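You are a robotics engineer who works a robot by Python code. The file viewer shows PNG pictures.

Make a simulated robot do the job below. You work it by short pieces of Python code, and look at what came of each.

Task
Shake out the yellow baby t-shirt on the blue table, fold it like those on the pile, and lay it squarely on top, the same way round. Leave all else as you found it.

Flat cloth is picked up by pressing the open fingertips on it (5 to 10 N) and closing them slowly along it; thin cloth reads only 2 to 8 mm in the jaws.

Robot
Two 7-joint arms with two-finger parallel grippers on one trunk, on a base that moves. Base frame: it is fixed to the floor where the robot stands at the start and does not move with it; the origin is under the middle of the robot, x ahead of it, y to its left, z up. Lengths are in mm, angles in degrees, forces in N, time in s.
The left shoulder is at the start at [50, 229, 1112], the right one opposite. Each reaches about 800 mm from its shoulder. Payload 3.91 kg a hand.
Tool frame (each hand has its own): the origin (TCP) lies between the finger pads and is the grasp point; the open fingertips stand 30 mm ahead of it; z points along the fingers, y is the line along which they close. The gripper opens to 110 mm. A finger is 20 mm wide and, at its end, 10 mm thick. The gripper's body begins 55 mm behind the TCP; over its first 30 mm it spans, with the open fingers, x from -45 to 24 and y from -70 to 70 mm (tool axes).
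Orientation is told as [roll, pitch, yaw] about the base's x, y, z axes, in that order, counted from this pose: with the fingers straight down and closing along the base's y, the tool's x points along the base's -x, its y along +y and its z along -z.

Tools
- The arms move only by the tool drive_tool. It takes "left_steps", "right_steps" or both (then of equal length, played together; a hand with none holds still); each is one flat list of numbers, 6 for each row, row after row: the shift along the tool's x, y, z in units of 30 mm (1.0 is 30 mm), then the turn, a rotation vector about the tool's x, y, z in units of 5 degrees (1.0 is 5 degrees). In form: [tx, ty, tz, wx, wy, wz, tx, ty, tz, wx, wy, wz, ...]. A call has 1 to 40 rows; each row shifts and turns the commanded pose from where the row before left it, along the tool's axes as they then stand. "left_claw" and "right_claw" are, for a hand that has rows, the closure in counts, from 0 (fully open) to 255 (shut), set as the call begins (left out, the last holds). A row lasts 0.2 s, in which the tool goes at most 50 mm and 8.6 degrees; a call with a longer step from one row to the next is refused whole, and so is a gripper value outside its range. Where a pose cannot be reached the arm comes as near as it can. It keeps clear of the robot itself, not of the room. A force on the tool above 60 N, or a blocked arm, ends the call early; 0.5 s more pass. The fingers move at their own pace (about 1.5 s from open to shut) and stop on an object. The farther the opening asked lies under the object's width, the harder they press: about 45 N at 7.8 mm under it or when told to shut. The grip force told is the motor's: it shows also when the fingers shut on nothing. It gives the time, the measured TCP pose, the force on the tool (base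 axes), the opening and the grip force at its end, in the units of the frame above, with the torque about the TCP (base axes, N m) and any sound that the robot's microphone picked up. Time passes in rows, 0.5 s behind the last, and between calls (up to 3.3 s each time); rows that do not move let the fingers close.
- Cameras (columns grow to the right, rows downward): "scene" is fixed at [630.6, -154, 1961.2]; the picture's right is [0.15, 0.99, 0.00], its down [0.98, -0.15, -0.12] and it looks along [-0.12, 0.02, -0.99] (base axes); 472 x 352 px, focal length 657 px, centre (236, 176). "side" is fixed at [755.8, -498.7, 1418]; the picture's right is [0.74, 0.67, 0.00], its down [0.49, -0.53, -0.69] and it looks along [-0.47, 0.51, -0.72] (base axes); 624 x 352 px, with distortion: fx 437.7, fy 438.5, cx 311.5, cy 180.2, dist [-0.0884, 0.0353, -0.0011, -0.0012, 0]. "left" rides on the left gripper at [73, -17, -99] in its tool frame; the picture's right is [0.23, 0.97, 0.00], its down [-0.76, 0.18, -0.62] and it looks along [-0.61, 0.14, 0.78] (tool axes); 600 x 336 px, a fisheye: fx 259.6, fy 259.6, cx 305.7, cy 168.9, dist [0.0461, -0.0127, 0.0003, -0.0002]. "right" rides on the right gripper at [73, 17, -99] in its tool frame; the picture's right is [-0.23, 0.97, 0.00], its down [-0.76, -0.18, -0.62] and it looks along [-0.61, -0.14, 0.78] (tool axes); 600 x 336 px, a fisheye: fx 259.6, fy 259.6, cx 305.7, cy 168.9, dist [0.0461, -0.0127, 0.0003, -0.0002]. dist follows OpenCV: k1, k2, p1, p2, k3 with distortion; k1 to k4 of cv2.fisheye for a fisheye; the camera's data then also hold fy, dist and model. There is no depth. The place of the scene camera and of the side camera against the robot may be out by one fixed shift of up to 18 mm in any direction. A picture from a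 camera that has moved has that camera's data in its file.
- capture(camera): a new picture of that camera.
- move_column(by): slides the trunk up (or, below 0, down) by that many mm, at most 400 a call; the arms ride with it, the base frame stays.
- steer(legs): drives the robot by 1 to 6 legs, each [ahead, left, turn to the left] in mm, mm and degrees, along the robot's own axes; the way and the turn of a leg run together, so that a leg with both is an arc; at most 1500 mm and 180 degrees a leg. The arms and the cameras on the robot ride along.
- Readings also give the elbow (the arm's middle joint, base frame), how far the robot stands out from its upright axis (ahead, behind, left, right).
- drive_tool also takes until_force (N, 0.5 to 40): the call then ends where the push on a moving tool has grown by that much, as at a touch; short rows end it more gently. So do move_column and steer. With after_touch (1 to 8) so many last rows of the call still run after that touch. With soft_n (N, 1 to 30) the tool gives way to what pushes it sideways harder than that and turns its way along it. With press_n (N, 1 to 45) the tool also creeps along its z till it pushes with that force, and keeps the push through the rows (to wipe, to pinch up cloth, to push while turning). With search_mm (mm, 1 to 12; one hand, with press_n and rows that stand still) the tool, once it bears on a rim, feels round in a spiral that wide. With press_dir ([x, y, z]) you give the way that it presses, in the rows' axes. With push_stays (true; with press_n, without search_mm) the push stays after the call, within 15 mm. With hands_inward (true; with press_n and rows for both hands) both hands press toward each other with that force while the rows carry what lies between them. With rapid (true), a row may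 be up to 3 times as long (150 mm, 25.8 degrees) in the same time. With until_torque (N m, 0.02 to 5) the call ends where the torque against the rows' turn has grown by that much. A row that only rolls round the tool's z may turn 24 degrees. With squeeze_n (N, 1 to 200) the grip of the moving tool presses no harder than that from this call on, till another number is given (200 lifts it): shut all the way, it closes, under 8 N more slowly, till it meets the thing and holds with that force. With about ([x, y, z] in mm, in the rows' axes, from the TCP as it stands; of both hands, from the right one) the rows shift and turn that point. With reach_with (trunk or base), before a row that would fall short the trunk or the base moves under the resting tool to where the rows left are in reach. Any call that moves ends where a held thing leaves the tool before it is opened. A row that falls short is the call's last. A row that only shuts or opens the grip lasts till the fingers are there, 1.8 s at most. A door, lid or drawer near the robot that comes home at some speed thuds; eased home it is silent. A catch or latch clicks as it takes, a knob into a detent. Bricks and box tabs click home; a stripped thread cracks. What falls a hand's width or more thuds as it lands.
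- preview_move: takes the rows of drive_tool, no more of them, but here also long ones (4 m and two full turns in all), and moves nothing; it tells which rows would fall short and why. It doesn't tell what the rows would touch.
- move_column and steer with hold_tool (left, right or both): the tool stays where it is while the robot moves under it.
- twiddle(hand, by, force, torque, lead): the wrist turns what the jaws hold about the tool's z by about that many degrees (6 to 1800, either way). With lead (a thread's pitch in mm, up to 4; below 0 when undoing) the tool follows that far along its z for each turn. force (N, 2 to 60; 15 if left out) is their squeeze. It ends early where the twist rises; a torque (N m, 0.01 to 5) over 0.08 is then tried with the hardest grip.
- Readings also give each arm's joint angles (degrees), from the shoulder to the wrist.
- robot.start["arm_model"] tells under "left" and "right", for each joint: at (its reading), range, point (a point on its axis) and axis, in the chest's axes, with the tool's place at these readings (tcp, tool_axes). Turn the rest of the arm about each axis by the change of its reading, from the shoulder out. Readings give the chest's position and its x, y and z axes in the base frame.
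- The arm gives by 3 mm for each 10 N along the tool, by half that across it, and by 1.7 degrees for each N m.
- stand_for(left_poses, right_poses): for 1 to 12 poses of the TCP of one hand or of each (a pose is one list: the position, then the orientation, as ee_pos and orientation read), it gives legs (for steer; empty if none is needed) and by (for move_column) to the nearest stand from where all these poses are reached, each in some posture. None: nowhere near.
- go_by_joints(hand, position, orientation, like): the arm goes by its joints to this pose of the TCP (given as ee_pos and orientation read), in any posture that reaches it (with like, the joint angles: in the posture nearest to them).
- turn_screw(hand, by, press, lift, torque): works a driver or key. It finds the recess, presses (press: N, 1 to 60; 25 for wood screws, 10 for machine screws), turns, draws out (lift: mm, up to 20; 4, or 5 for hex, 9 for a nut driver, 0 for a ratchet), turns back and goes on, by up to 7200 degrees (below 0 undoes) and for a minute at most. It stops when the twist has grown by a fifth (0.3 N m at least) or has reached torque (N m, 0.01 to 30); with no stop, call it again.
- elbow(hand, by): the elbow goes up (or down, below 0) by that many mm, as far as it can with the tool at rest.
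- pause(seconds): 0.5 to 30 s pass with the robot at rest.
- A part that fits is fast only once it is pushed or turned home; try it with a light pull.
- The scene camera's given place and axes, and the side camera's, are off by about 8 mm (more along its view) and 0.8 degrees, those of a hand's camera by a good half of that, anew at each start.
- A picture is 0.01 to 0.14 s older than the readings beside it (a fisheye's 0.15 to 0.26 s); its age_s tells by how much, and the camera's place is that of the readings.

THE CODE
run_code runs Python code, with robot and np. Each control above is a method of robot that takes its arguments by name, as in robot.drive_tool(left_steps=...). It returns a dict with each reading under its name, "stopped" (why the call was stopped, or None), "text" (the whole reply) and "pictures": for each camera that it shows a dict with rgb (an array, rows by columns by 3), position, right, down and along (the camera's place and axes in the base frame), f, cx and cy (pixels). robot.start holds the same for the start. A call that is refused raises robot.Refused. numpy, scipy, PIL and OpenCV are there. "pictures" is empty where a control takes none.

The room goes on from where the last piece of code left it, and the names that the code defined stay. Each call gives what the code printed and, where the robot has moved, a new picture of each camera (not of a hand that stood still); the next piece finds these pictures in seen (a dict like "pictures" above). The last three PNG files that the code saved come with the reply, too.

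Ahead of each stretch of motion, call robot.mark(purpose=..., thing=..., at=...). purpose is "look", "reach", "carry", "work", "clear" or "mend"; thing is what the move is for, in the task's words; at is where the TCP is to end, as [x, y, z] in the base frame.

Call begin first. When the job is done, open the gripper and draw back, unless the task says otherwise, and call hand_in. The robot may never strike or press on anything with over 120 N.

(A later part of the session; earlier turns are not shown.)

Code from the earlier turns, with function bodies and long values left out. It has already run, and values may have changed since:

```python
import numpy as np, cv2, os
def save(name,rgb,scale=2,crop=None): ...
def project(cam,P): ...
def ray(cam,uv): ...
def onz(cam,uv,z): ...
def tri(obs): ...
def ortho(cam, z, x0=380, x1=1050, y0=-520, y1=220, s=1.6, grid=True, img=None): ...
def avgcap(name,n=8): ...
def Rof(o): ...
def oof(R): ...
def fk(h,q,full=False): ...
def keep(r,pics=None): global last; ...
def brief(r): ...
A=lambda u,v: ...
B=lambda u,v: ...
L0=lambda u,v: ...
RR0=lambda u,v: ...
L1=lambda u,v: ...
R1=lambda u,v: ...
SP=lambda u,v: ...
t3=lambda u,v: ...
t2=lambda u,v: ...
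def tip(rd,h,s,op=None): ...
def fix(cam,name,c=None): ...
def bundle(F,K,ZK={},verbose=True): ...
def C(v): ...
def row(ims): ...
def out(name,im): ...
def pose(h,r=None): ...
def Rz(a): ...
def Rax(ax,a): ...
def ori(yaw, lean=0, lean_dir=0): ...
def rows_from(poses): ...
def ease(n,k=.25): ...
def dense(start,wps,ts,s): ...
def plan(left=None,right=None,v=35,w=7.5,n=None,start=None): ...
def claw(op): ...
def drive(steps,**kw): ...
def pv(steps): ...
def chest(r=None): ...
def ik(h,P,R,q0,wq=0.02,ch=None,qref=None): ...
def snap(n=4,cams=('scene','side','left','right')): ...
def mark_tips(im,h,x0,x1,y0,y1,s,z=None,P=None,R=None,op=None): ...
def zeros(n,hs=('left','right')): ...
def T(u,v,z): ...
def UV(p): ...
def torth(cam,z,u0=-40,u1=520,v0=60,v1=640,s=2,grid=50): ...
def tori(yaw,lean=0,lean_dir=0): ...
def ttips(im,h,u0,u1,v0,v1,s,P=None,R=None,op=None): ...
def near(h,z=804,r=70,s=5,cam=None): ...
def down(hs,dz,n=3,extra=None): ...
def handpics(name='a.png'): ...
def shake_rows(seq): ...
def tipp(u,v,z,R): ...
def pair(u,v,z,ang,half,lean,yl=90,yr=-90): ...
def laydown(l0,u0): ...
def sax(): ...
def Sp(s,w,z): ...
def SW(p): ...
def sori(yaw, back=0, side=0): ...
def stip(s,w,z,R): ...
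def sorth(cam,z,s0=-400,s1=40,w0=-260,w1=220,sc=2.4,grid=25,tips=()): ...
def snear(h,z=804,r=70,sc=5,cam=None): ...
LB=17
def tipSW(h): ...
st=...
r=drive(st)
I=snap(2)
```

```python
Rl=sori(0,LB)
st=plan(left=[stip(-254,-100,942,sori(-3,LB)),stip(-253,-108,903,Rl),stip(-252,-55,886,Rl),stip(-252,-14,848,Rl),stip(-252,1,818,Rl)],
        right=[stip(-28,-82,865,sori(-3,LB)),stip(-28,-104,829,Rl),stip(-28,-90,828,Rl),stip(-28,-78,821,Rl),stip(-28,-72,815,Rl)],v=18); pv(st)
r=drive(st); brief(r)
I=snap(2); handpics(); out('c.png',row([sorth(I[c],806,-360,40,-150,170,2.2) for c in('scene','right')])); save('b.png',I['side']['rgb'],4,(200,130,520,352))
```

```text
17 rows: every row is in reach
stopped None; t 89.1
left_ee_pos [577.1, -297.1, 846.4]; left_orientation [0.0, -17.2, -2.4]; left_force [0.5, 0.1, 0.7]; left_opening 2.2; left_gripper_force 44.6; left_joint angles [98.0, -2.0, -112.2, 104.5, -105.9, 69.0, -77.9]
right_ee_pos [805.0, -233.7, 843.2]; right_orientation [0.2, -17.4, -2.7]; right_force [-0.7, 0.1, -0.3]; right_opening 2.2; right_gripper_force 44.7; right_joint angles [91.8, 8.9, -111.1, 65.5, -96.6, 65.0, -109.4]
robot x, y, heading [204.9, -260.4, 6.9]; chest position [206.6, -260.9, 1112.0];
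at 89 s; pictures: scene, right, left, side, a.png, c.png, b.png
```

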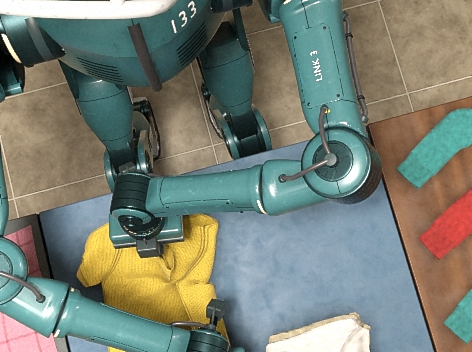

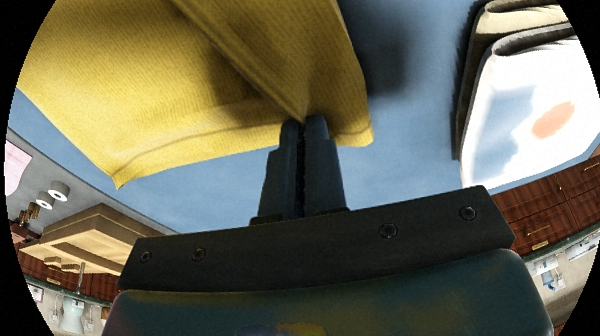

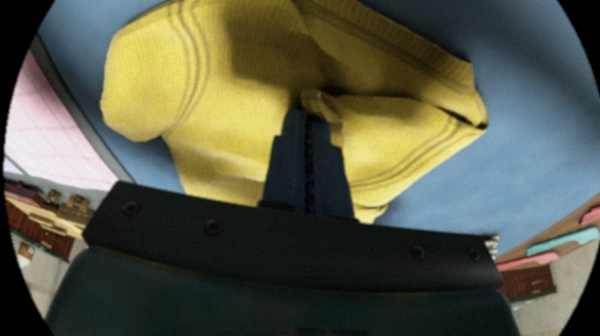

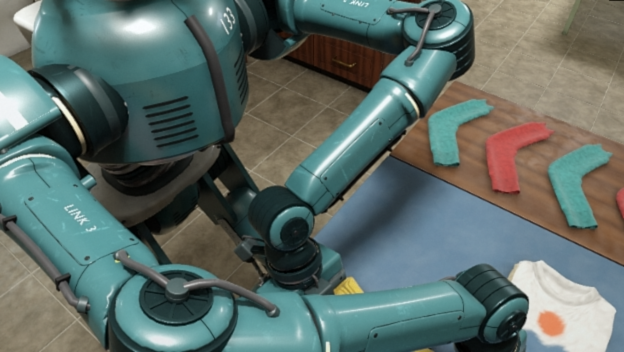

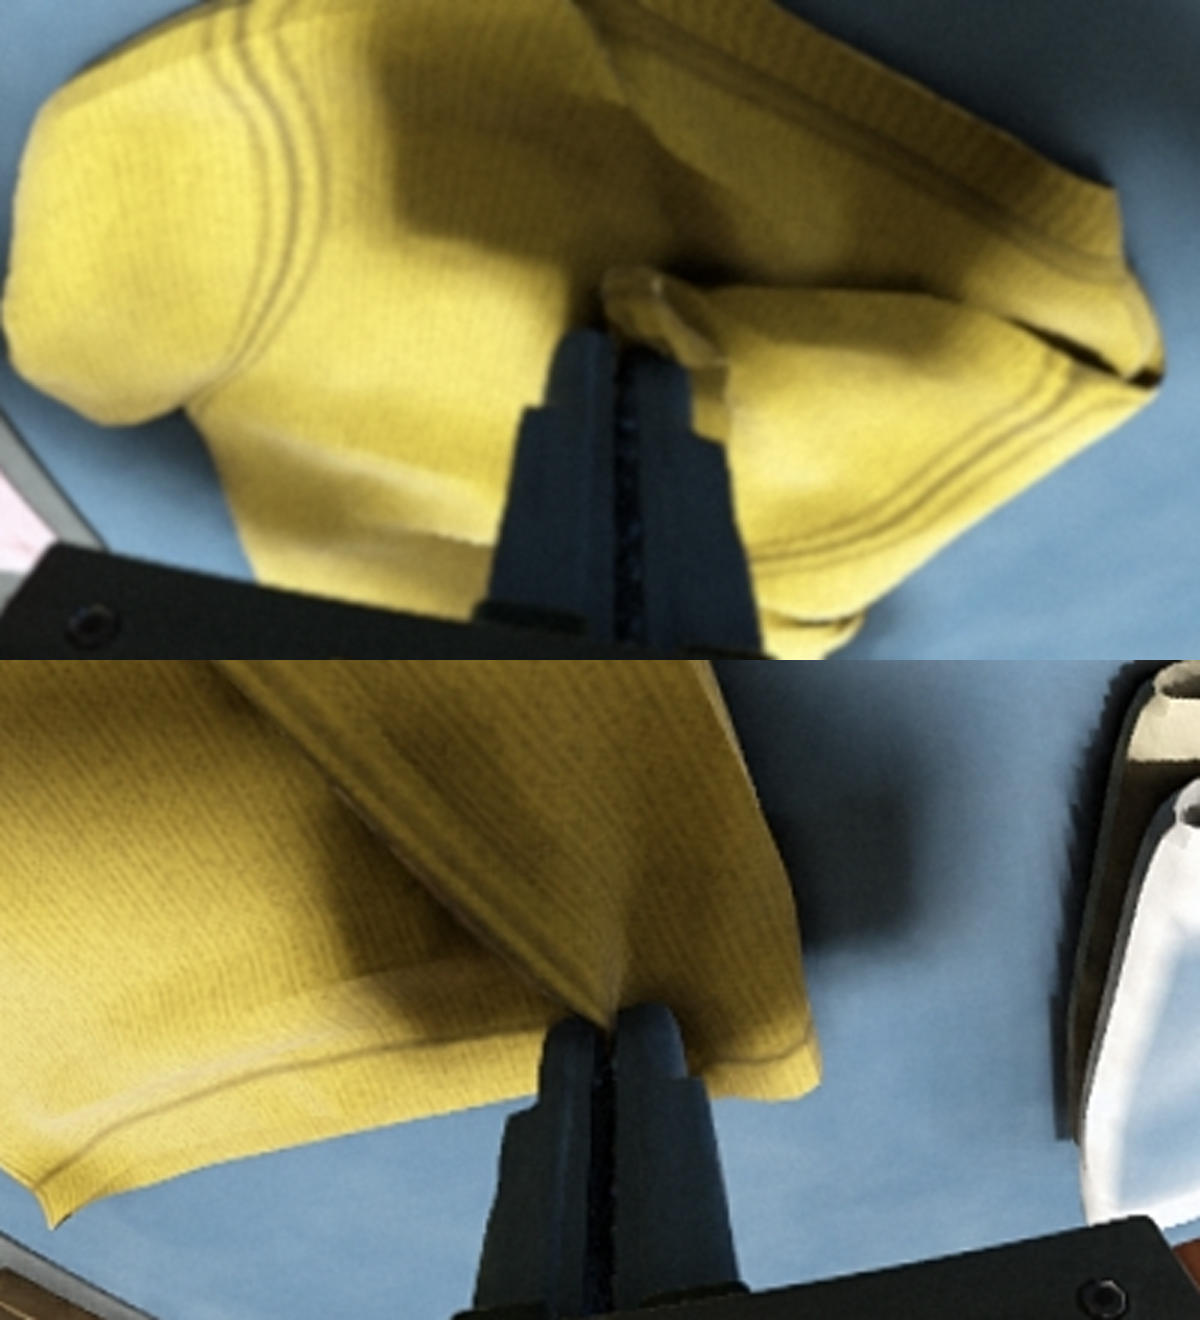

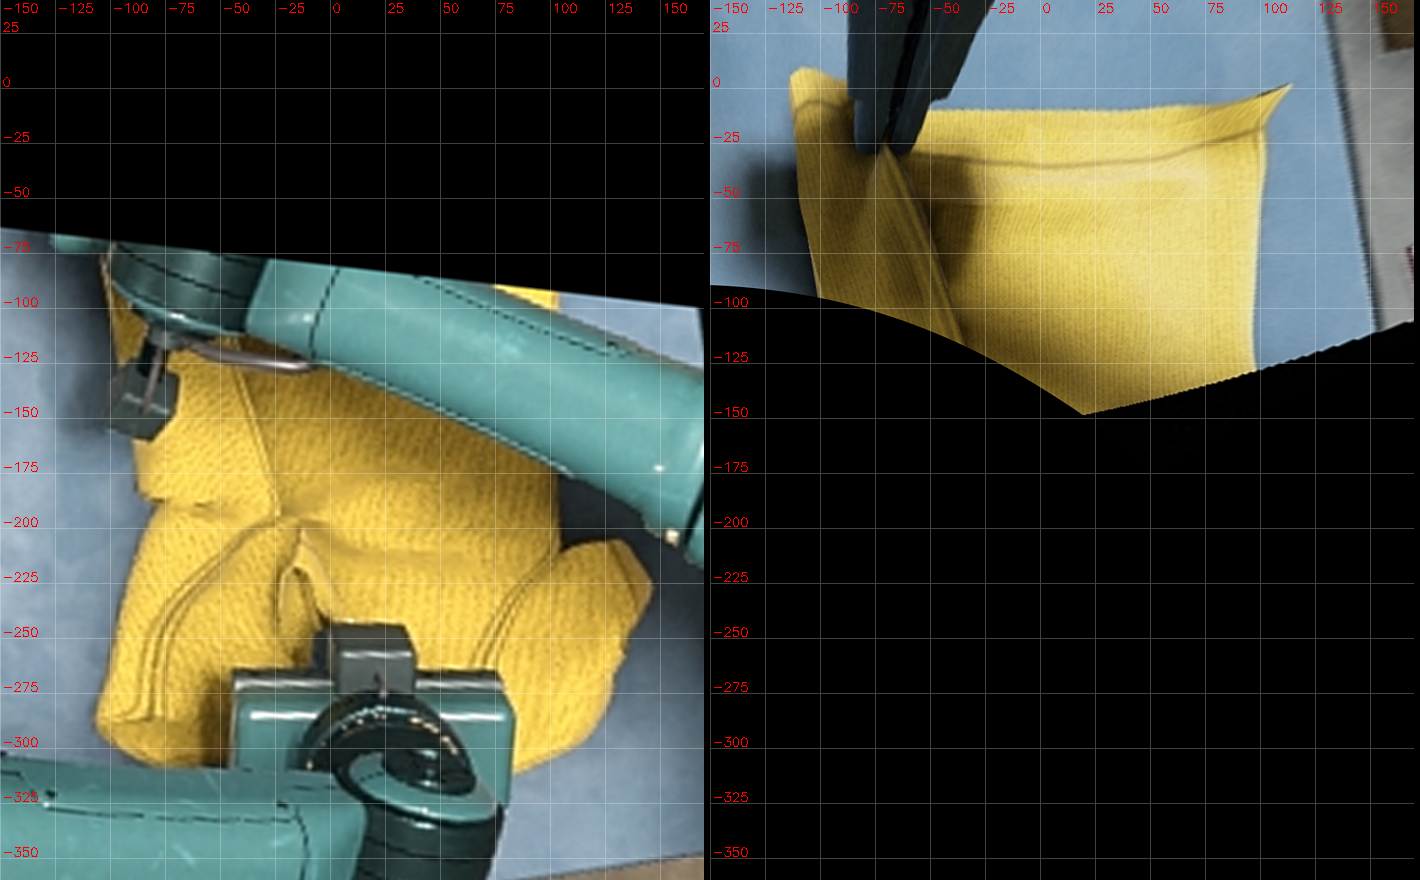

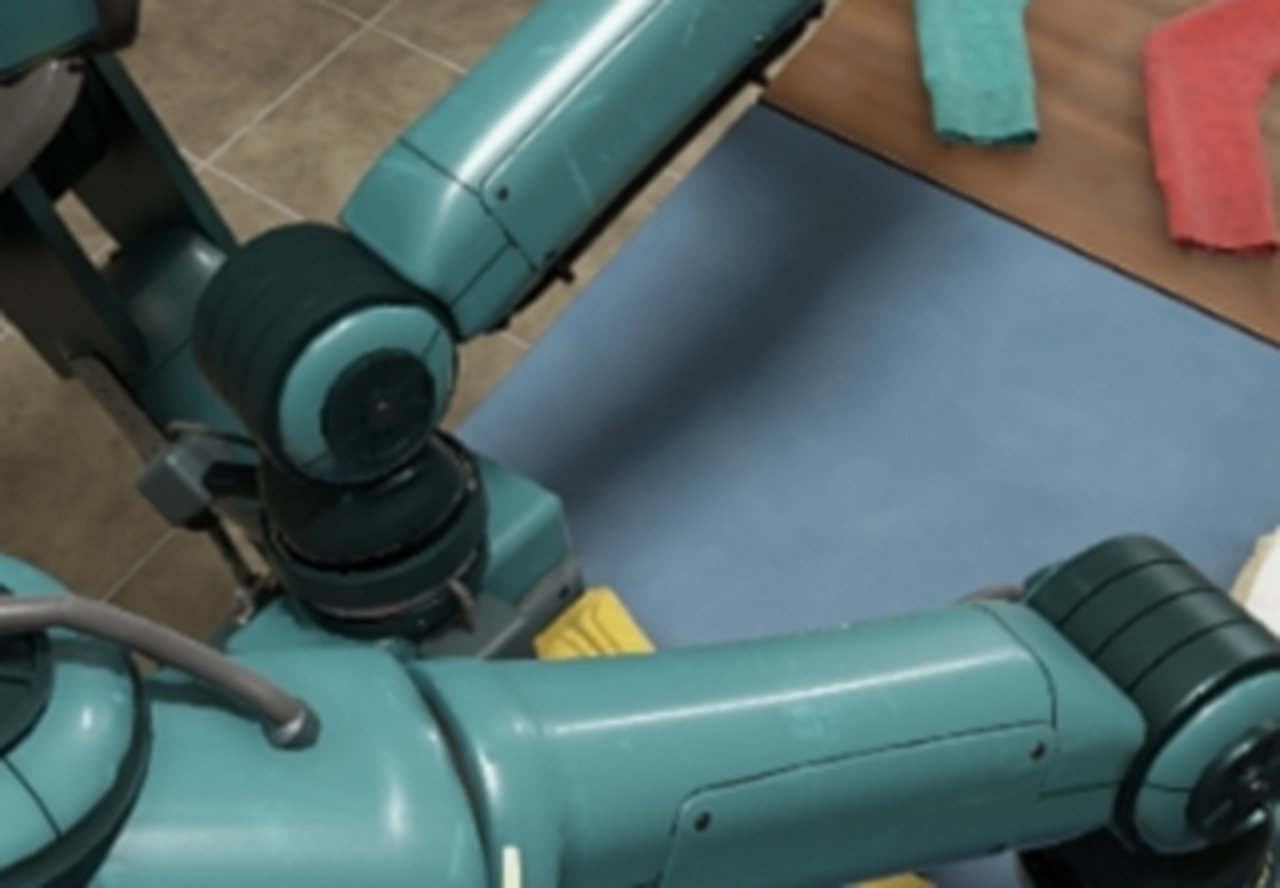

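```python
out('a.png',sorth(I['left'],808,-370,-150,-150,170,4.5)); save('b.png',I['scene']['rgb'],7,(60,190,250,352))
```

```text
at 89 s; pictures: a.png, b.png
```

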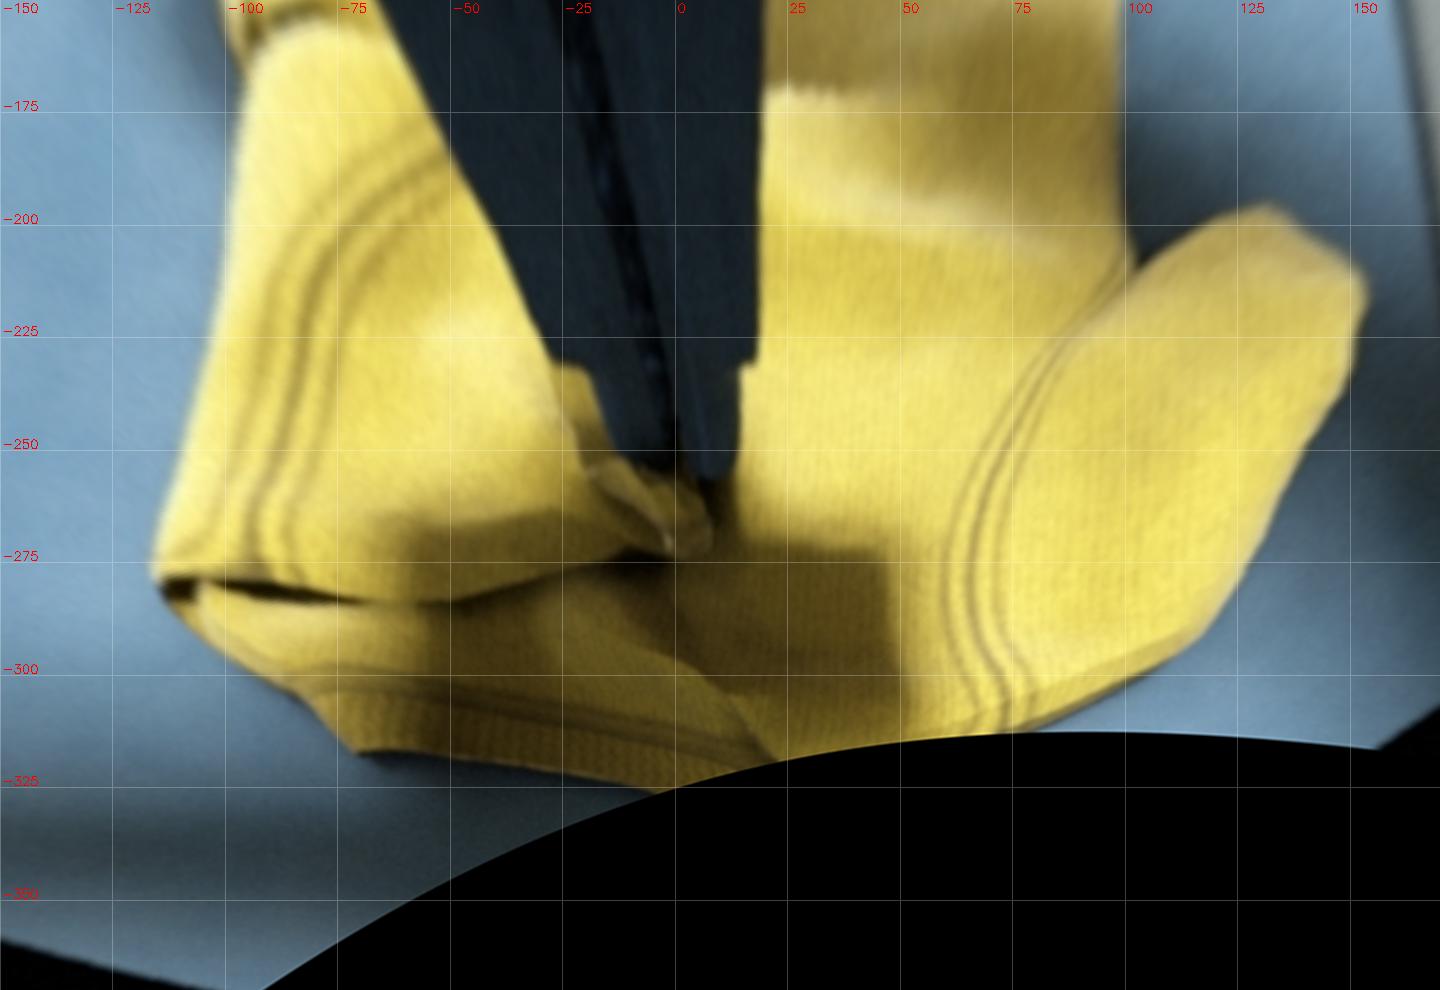

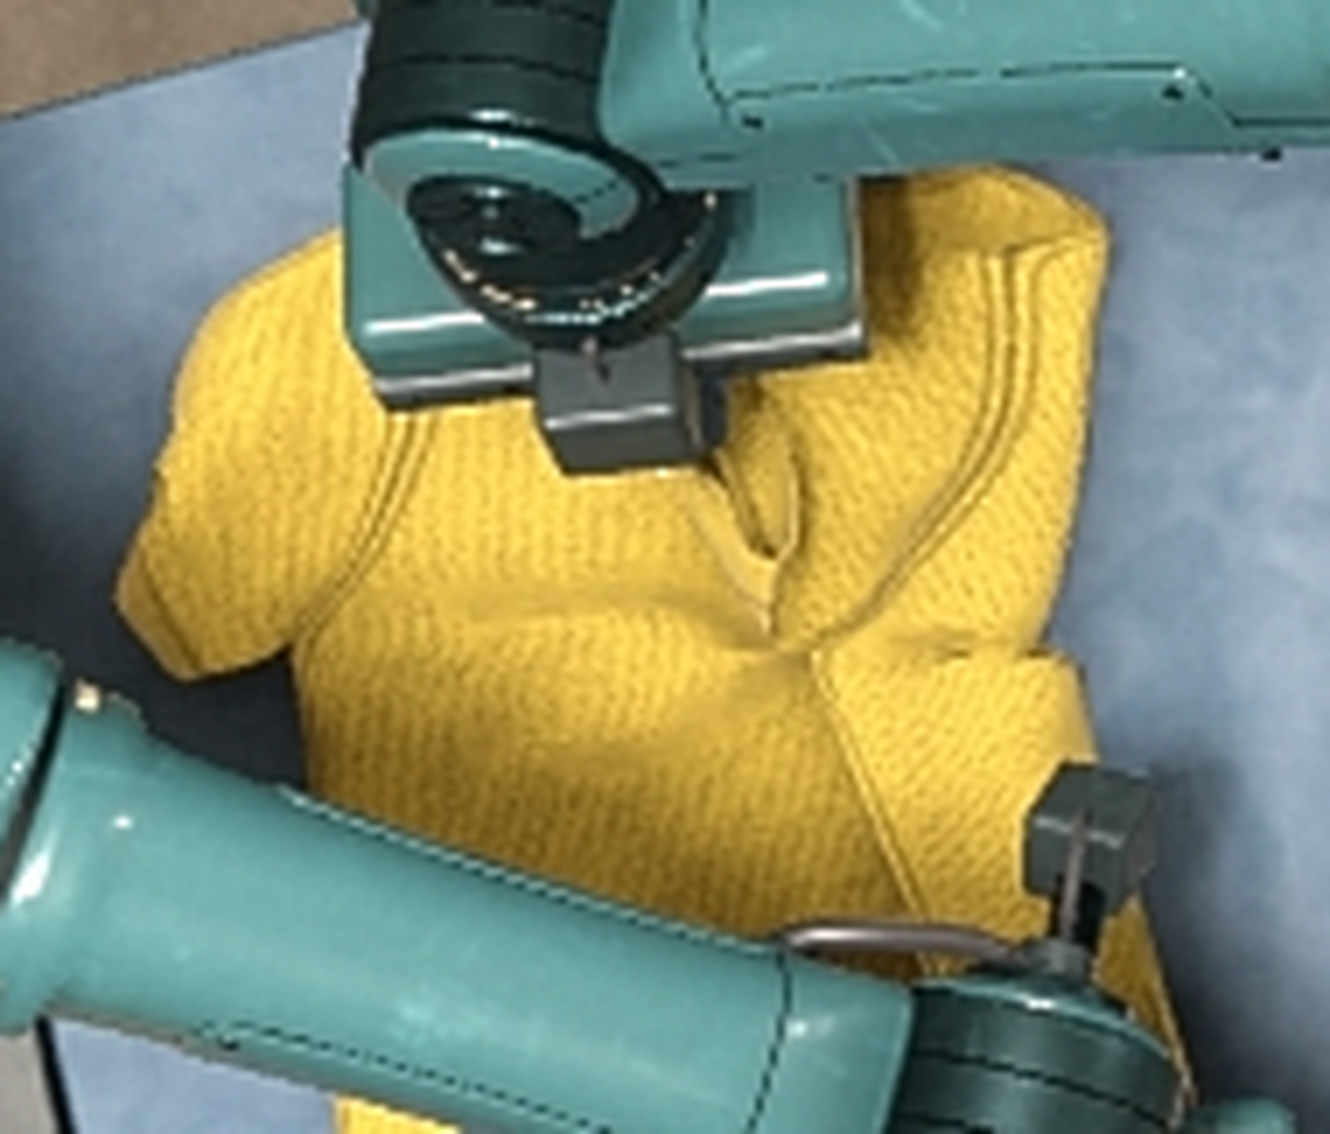

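```python
st=plan(left=[stip(-250,-2,818,Rl),stip(-249,-3,815,Rl)],right=[stip(-30,-58,817,Rl),stip(-32,-47,812,Rl)],v=9)
r=drive(st)
r=drive(zeros(1),left_claw=claw(26),right_claw=claw(26)); brief(r)
I=snap(2); handpics(); out('c.png',row([sorth(I[c],806,-360,40,-150,170,2.2) for c in('scene','right')]))
```

```text
stopped None; t 91.2
left_ee_pos [581.2, -292.6, 844.3]; left_orientation [0.0, -16.6, -2.9]; left_force [0.0, -0.6, 0.6]; left_opening 26.3; left_gripper_force 0.0; left_joint angles [97.7, -1.1, -112.4, 104.2, -105.6, 68.4, -79.6]
right_ee_pos [799.7, -257.5, 840.8]; right_orientation [0.3, -16.9, -2.7]; right_force [-0.3, -0.1, 0.2]; right_opening 26.3; right_gripper_force 0.1; right_joint angles [92.4, 13.4, -111.6, 70.7, -97.3, 64.4, -108.8]
robot x, y, heading [204.9, -260.4, 6.9]; chest position [206.6, -260.9, 1112.0];
at 91 s; pictures: scene, right, left, side, a.png, c.png
```

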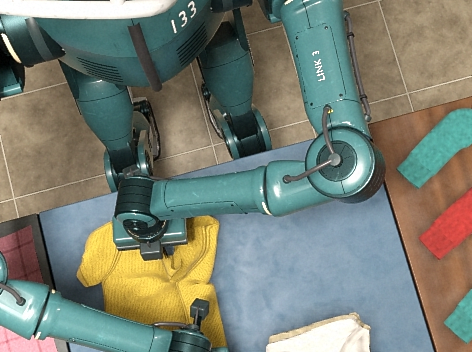

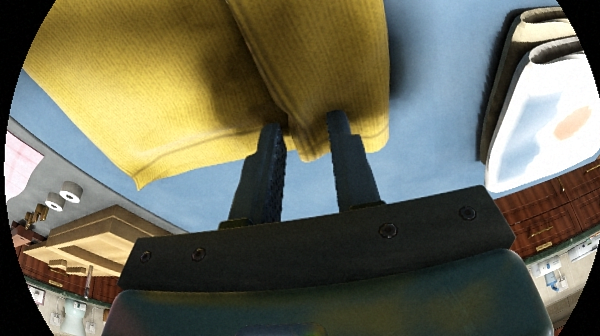

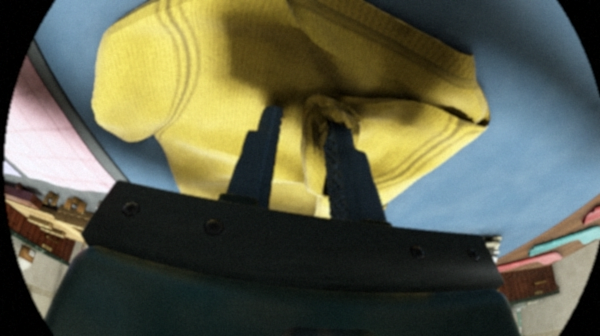

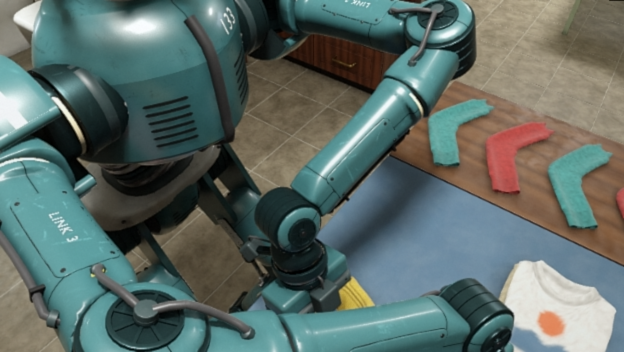

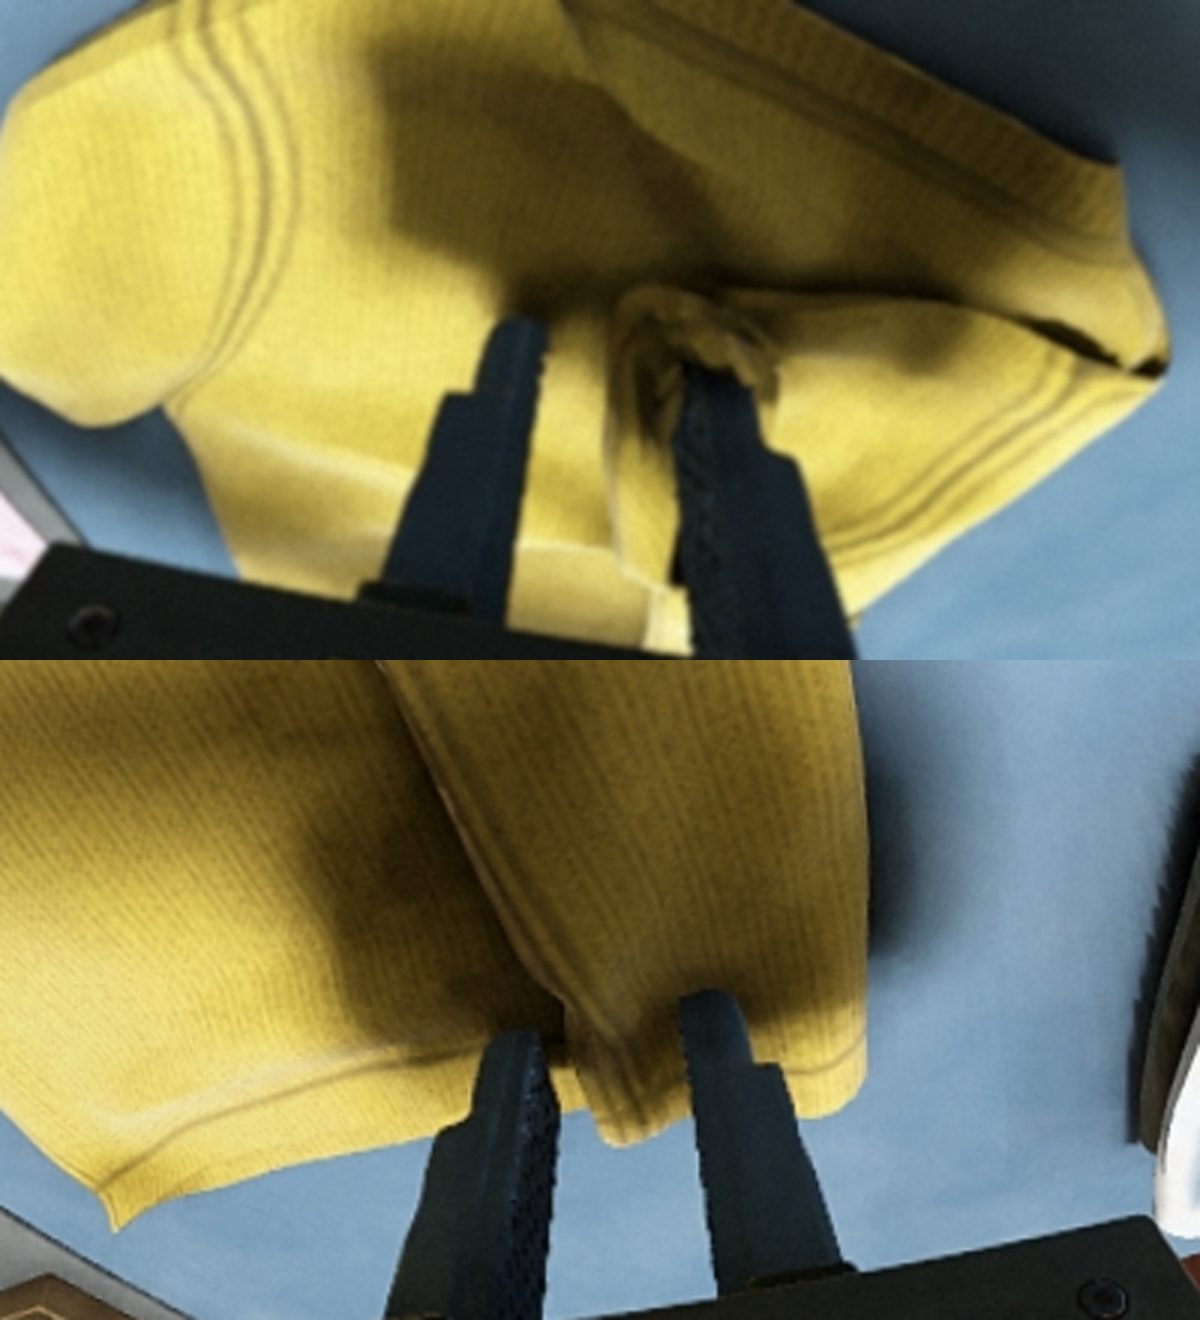

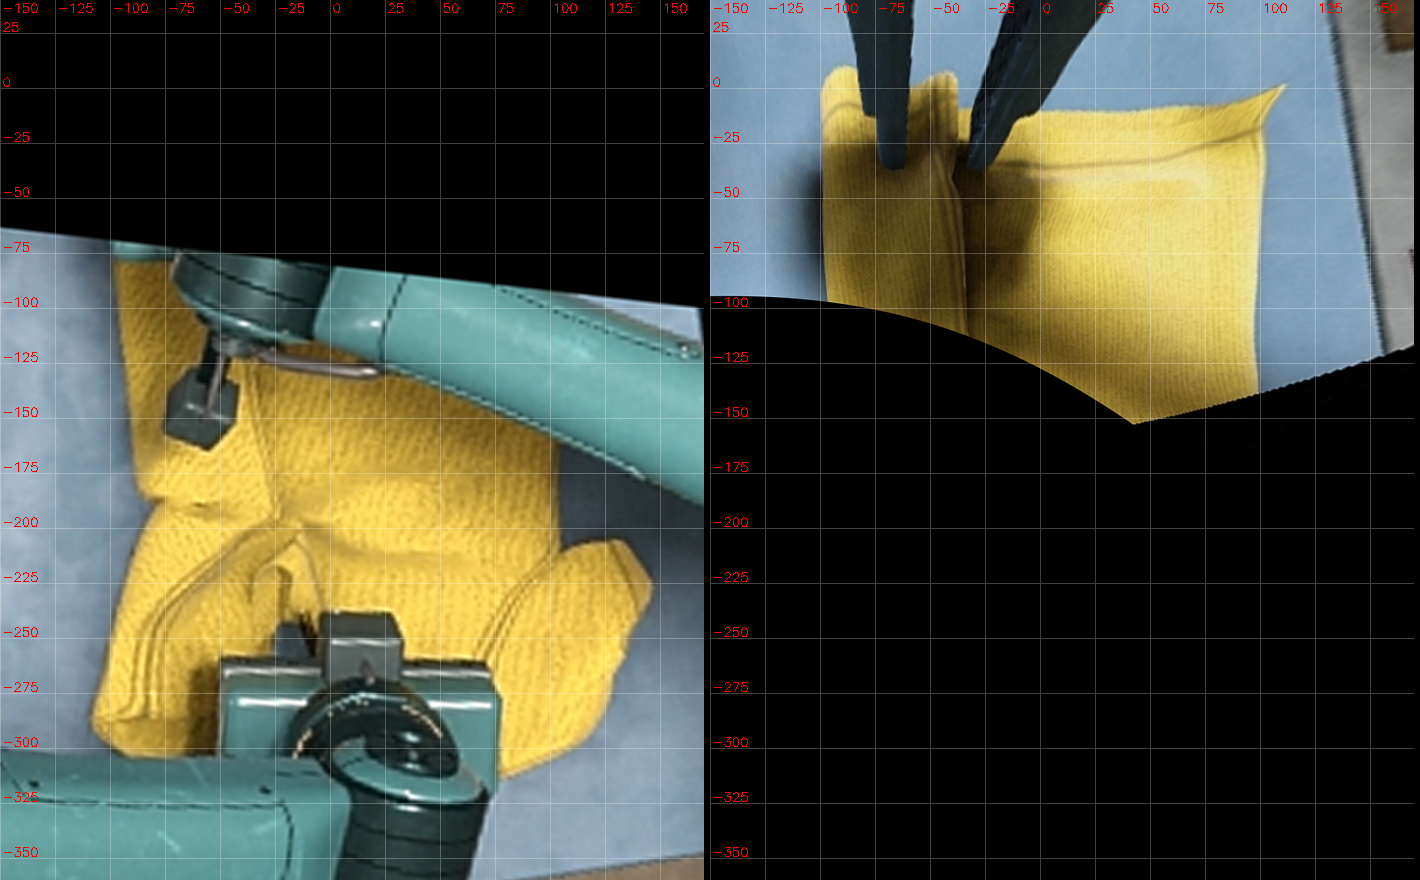

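```python
robot.mark(purpose='mend',thing='yellow baby t-shirt: smooth the pleat out of the left fold',at=stip(-292,-70,808,Rl)[0].round().tolist())
st=plan(left=[stip(-248,28,815,Rl),stip(-250,36,840,Rl),stip(-260,-20,858,Rl),stip(-268,-78,840,Rl),stip(-268,-78,816,Rl)],
        right=[stip(-32,-47,822,Rl),stip(-33,-58,828,Rl),stip(-35,-72,826,Rl),stip(-36,-72,818,Rl),stip(-36,-72,812,Rl)],v=18); pv(st)
r=drive(st)
r=drive(zeros(5),press_n=4); brief(r); print(tipSW('left'),tipSW('right'))
I=snap(2); handpics(); out('c.png',row([sorth(I[c],806,-360,40,-150,170,2.2) for c in('scene','left')]))
```

```text
14 rows: every row is in reach
stopped None; t 96.0
left_ee_pos [566.5, -216.9, 838.8]; left_orientation [0.0, -17.1, -2.3]; left_force [0.0, -0.3, 0.5]; left_opening 26.3; left_gripper_force 0.1; left_joint angles [99.1, 11.9, -116.3, 117.5, -111.9, 66.9, -77.2]
right_ee_pos [798.7, -233.2, 834.1]; right_orientation [-0.3, -16.8, -2.5]; right_force [-0.6, -0.5, 2.3]; right_opening 26.3; right_gripper_force 0.1; right_joint angles [90.9, 8.8, -111.3, 66.1, -97.1, 65.1, -108.7]
robot x, y, heading [204.9, -260.4, 6.9]; chest position [206.4, -260.9, 1111.8]; 
[-266.6  -78.   810.1] [-34.  -71.7 805.4]
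at 96 s; pictures: scene, right, left, side, a.png, c.png
```

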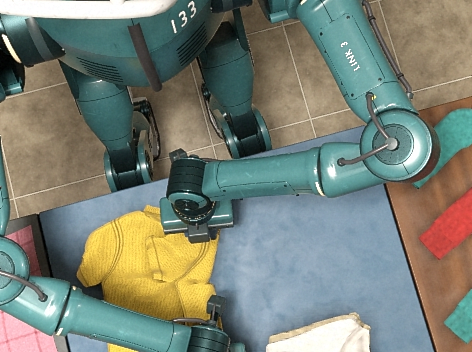

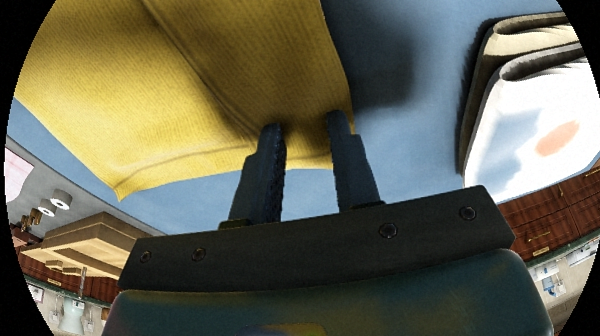

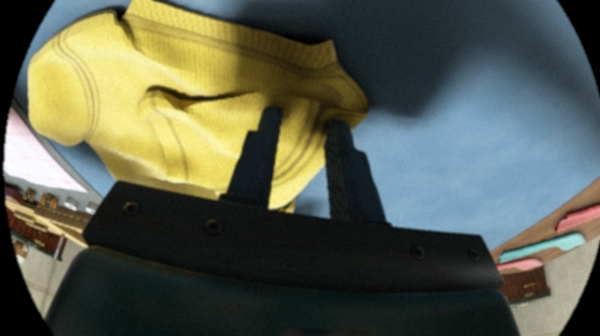

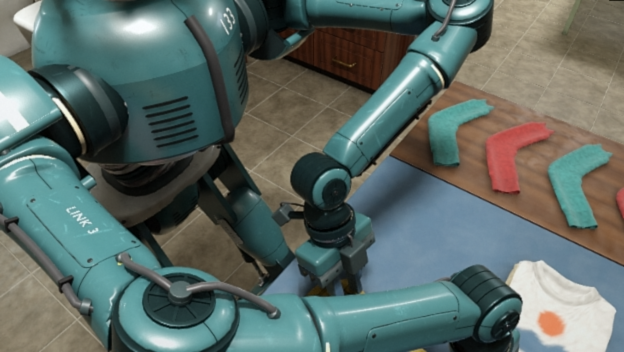

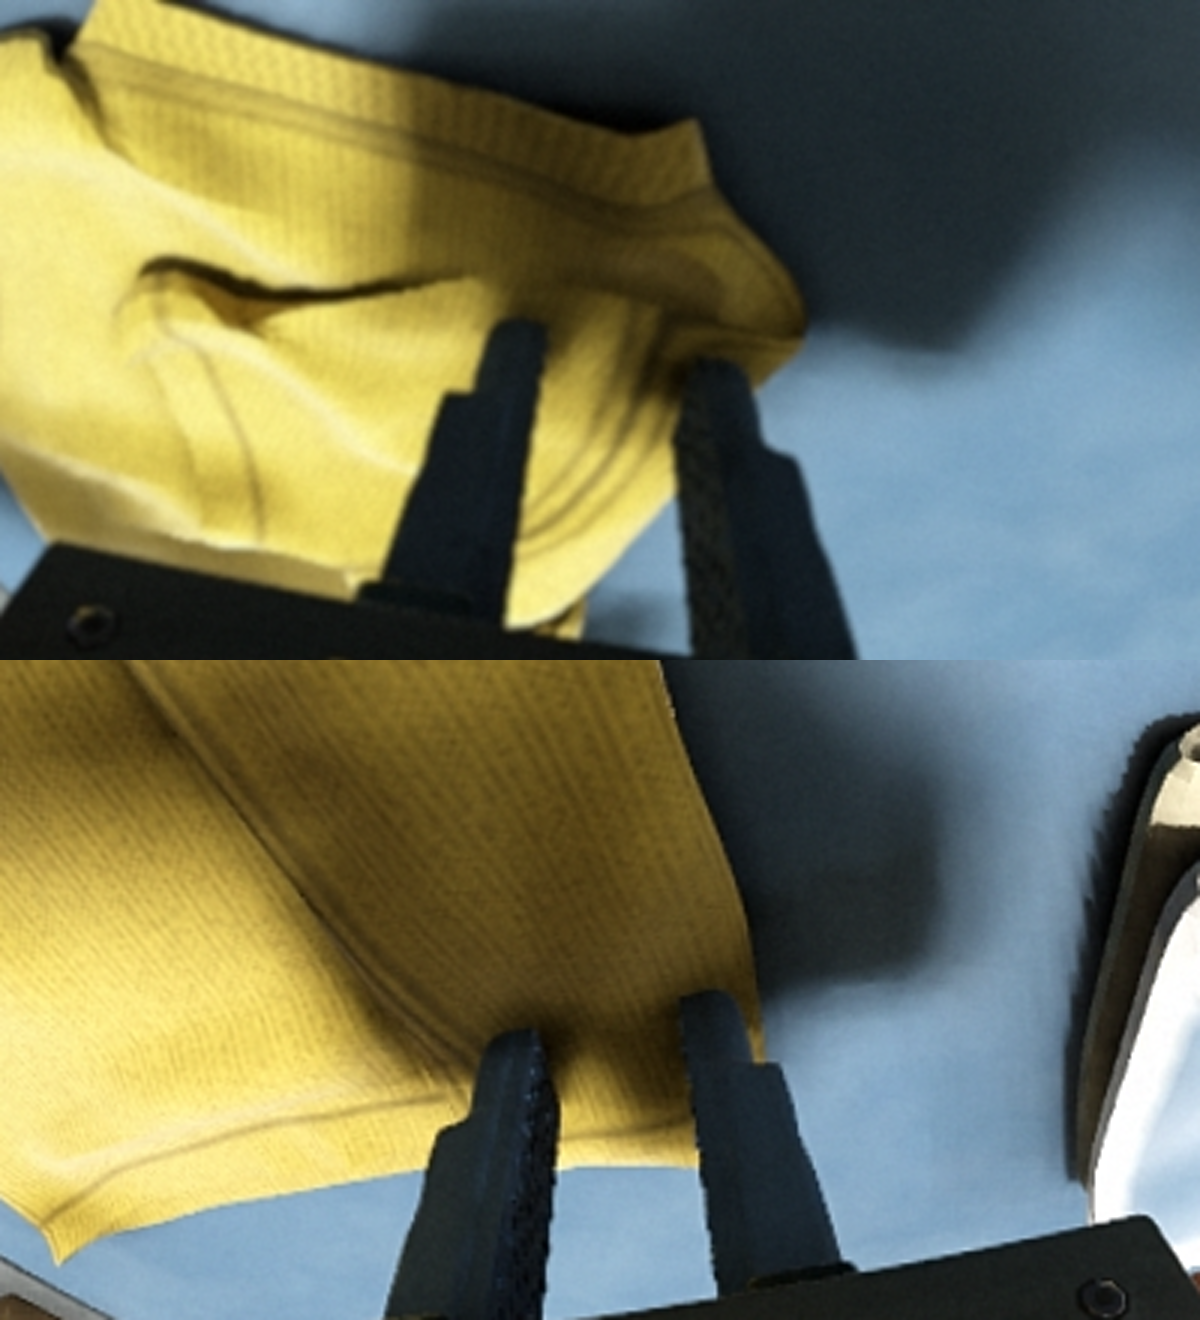

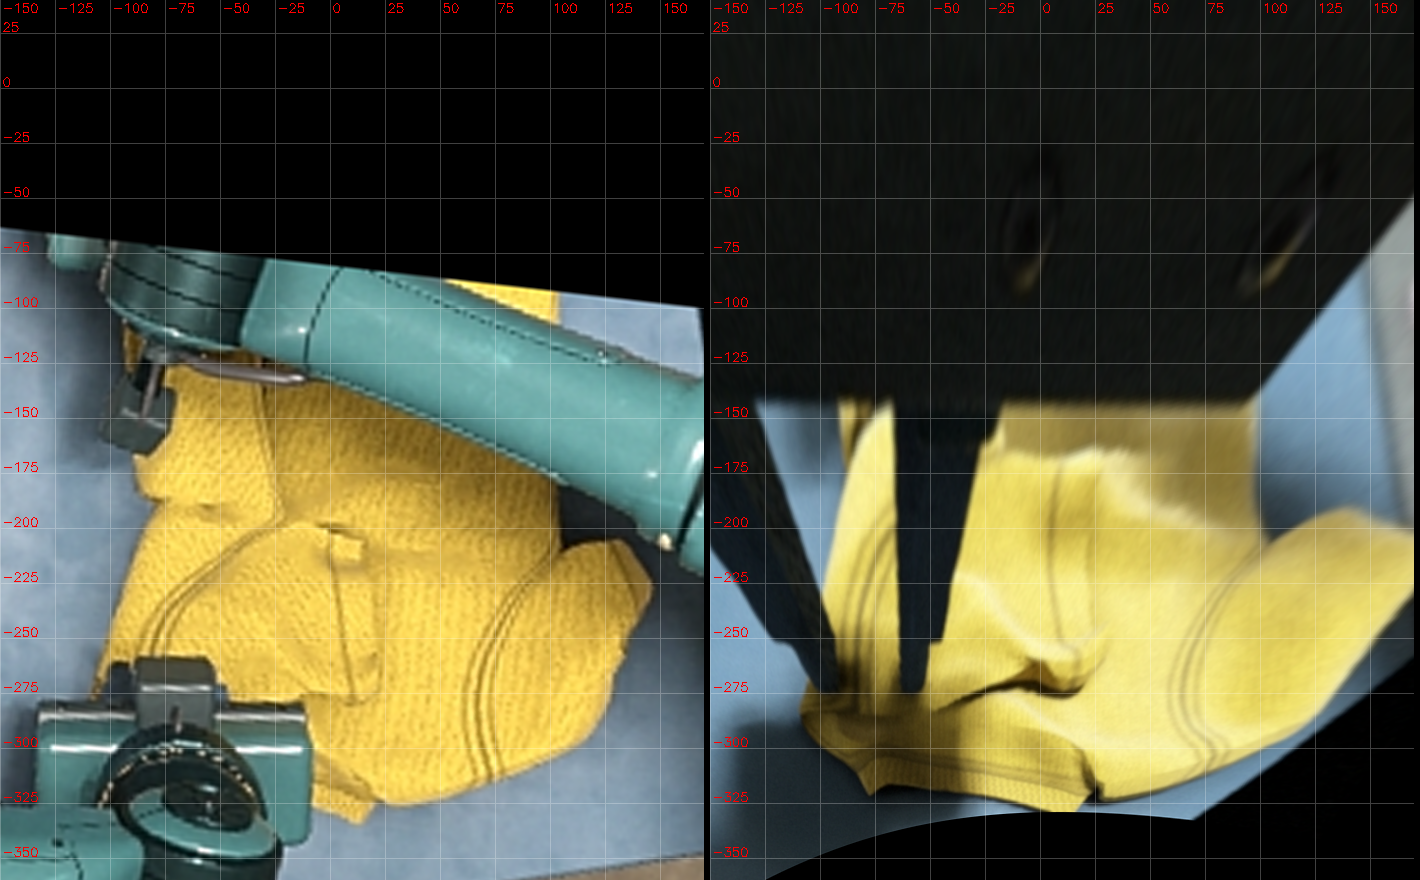

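```python
def slide(moves,n,pre=0):
    o={}
    for h,(ds,dw) in moves.items():
        p,R=pose(h); d=Sp(ds,dw,0)-Sp(0,0,0)
        o[h+'_steps']=[0.]*(6*pre)+[float(x) for x in rows_from([(p+d*a,R) for a in np.linspace(0,1,n+1)]).ravel()]
    return o
r=drive(slide({'left':(-22,9),'right':(0,0)},7,4),press_n=5); brief(r); print(tipSW('left'),tipSW('right'))
I=snap(2); handpics(); out('c.png',row([sorth(I[c],806,-360,40,-150,170,2.2) for c in('scene','left')]))
```

```text
stopped None; t 98.6
left_ee_pos [547.8, -225.2, 835.6]; left_orientation [0.1, -17.6, -2.3]; left_force [2.0, 0.2, 9.1]; left_opening 26.3; left_gripper_force 0.3; left_joint angles [98.3, 9.9, -116.3, 119.8, -113.9, 68.7, -72.6]
right_ee_pos [799.2, -233.4, 833.7]; right_orientation [-0.3, -17.0, -2.5]; right_force [-0.9, -0.2, 5.2]; right_opening 26.3; right_gripper_force 0.2; right_joint angles [90.8, 8.7, -111.3, 65.8, -97.2, 65.0, -108.7]
robot x, y, heading [204.9, -260.4, 6.9]; chest position [205.9, -260.7, 1111.8]; 
[-284.6  -69.   807. ] [-33.4 -71.5 805. ]
at 99 s; pictures: scene, left, side, a.png, c.png
```

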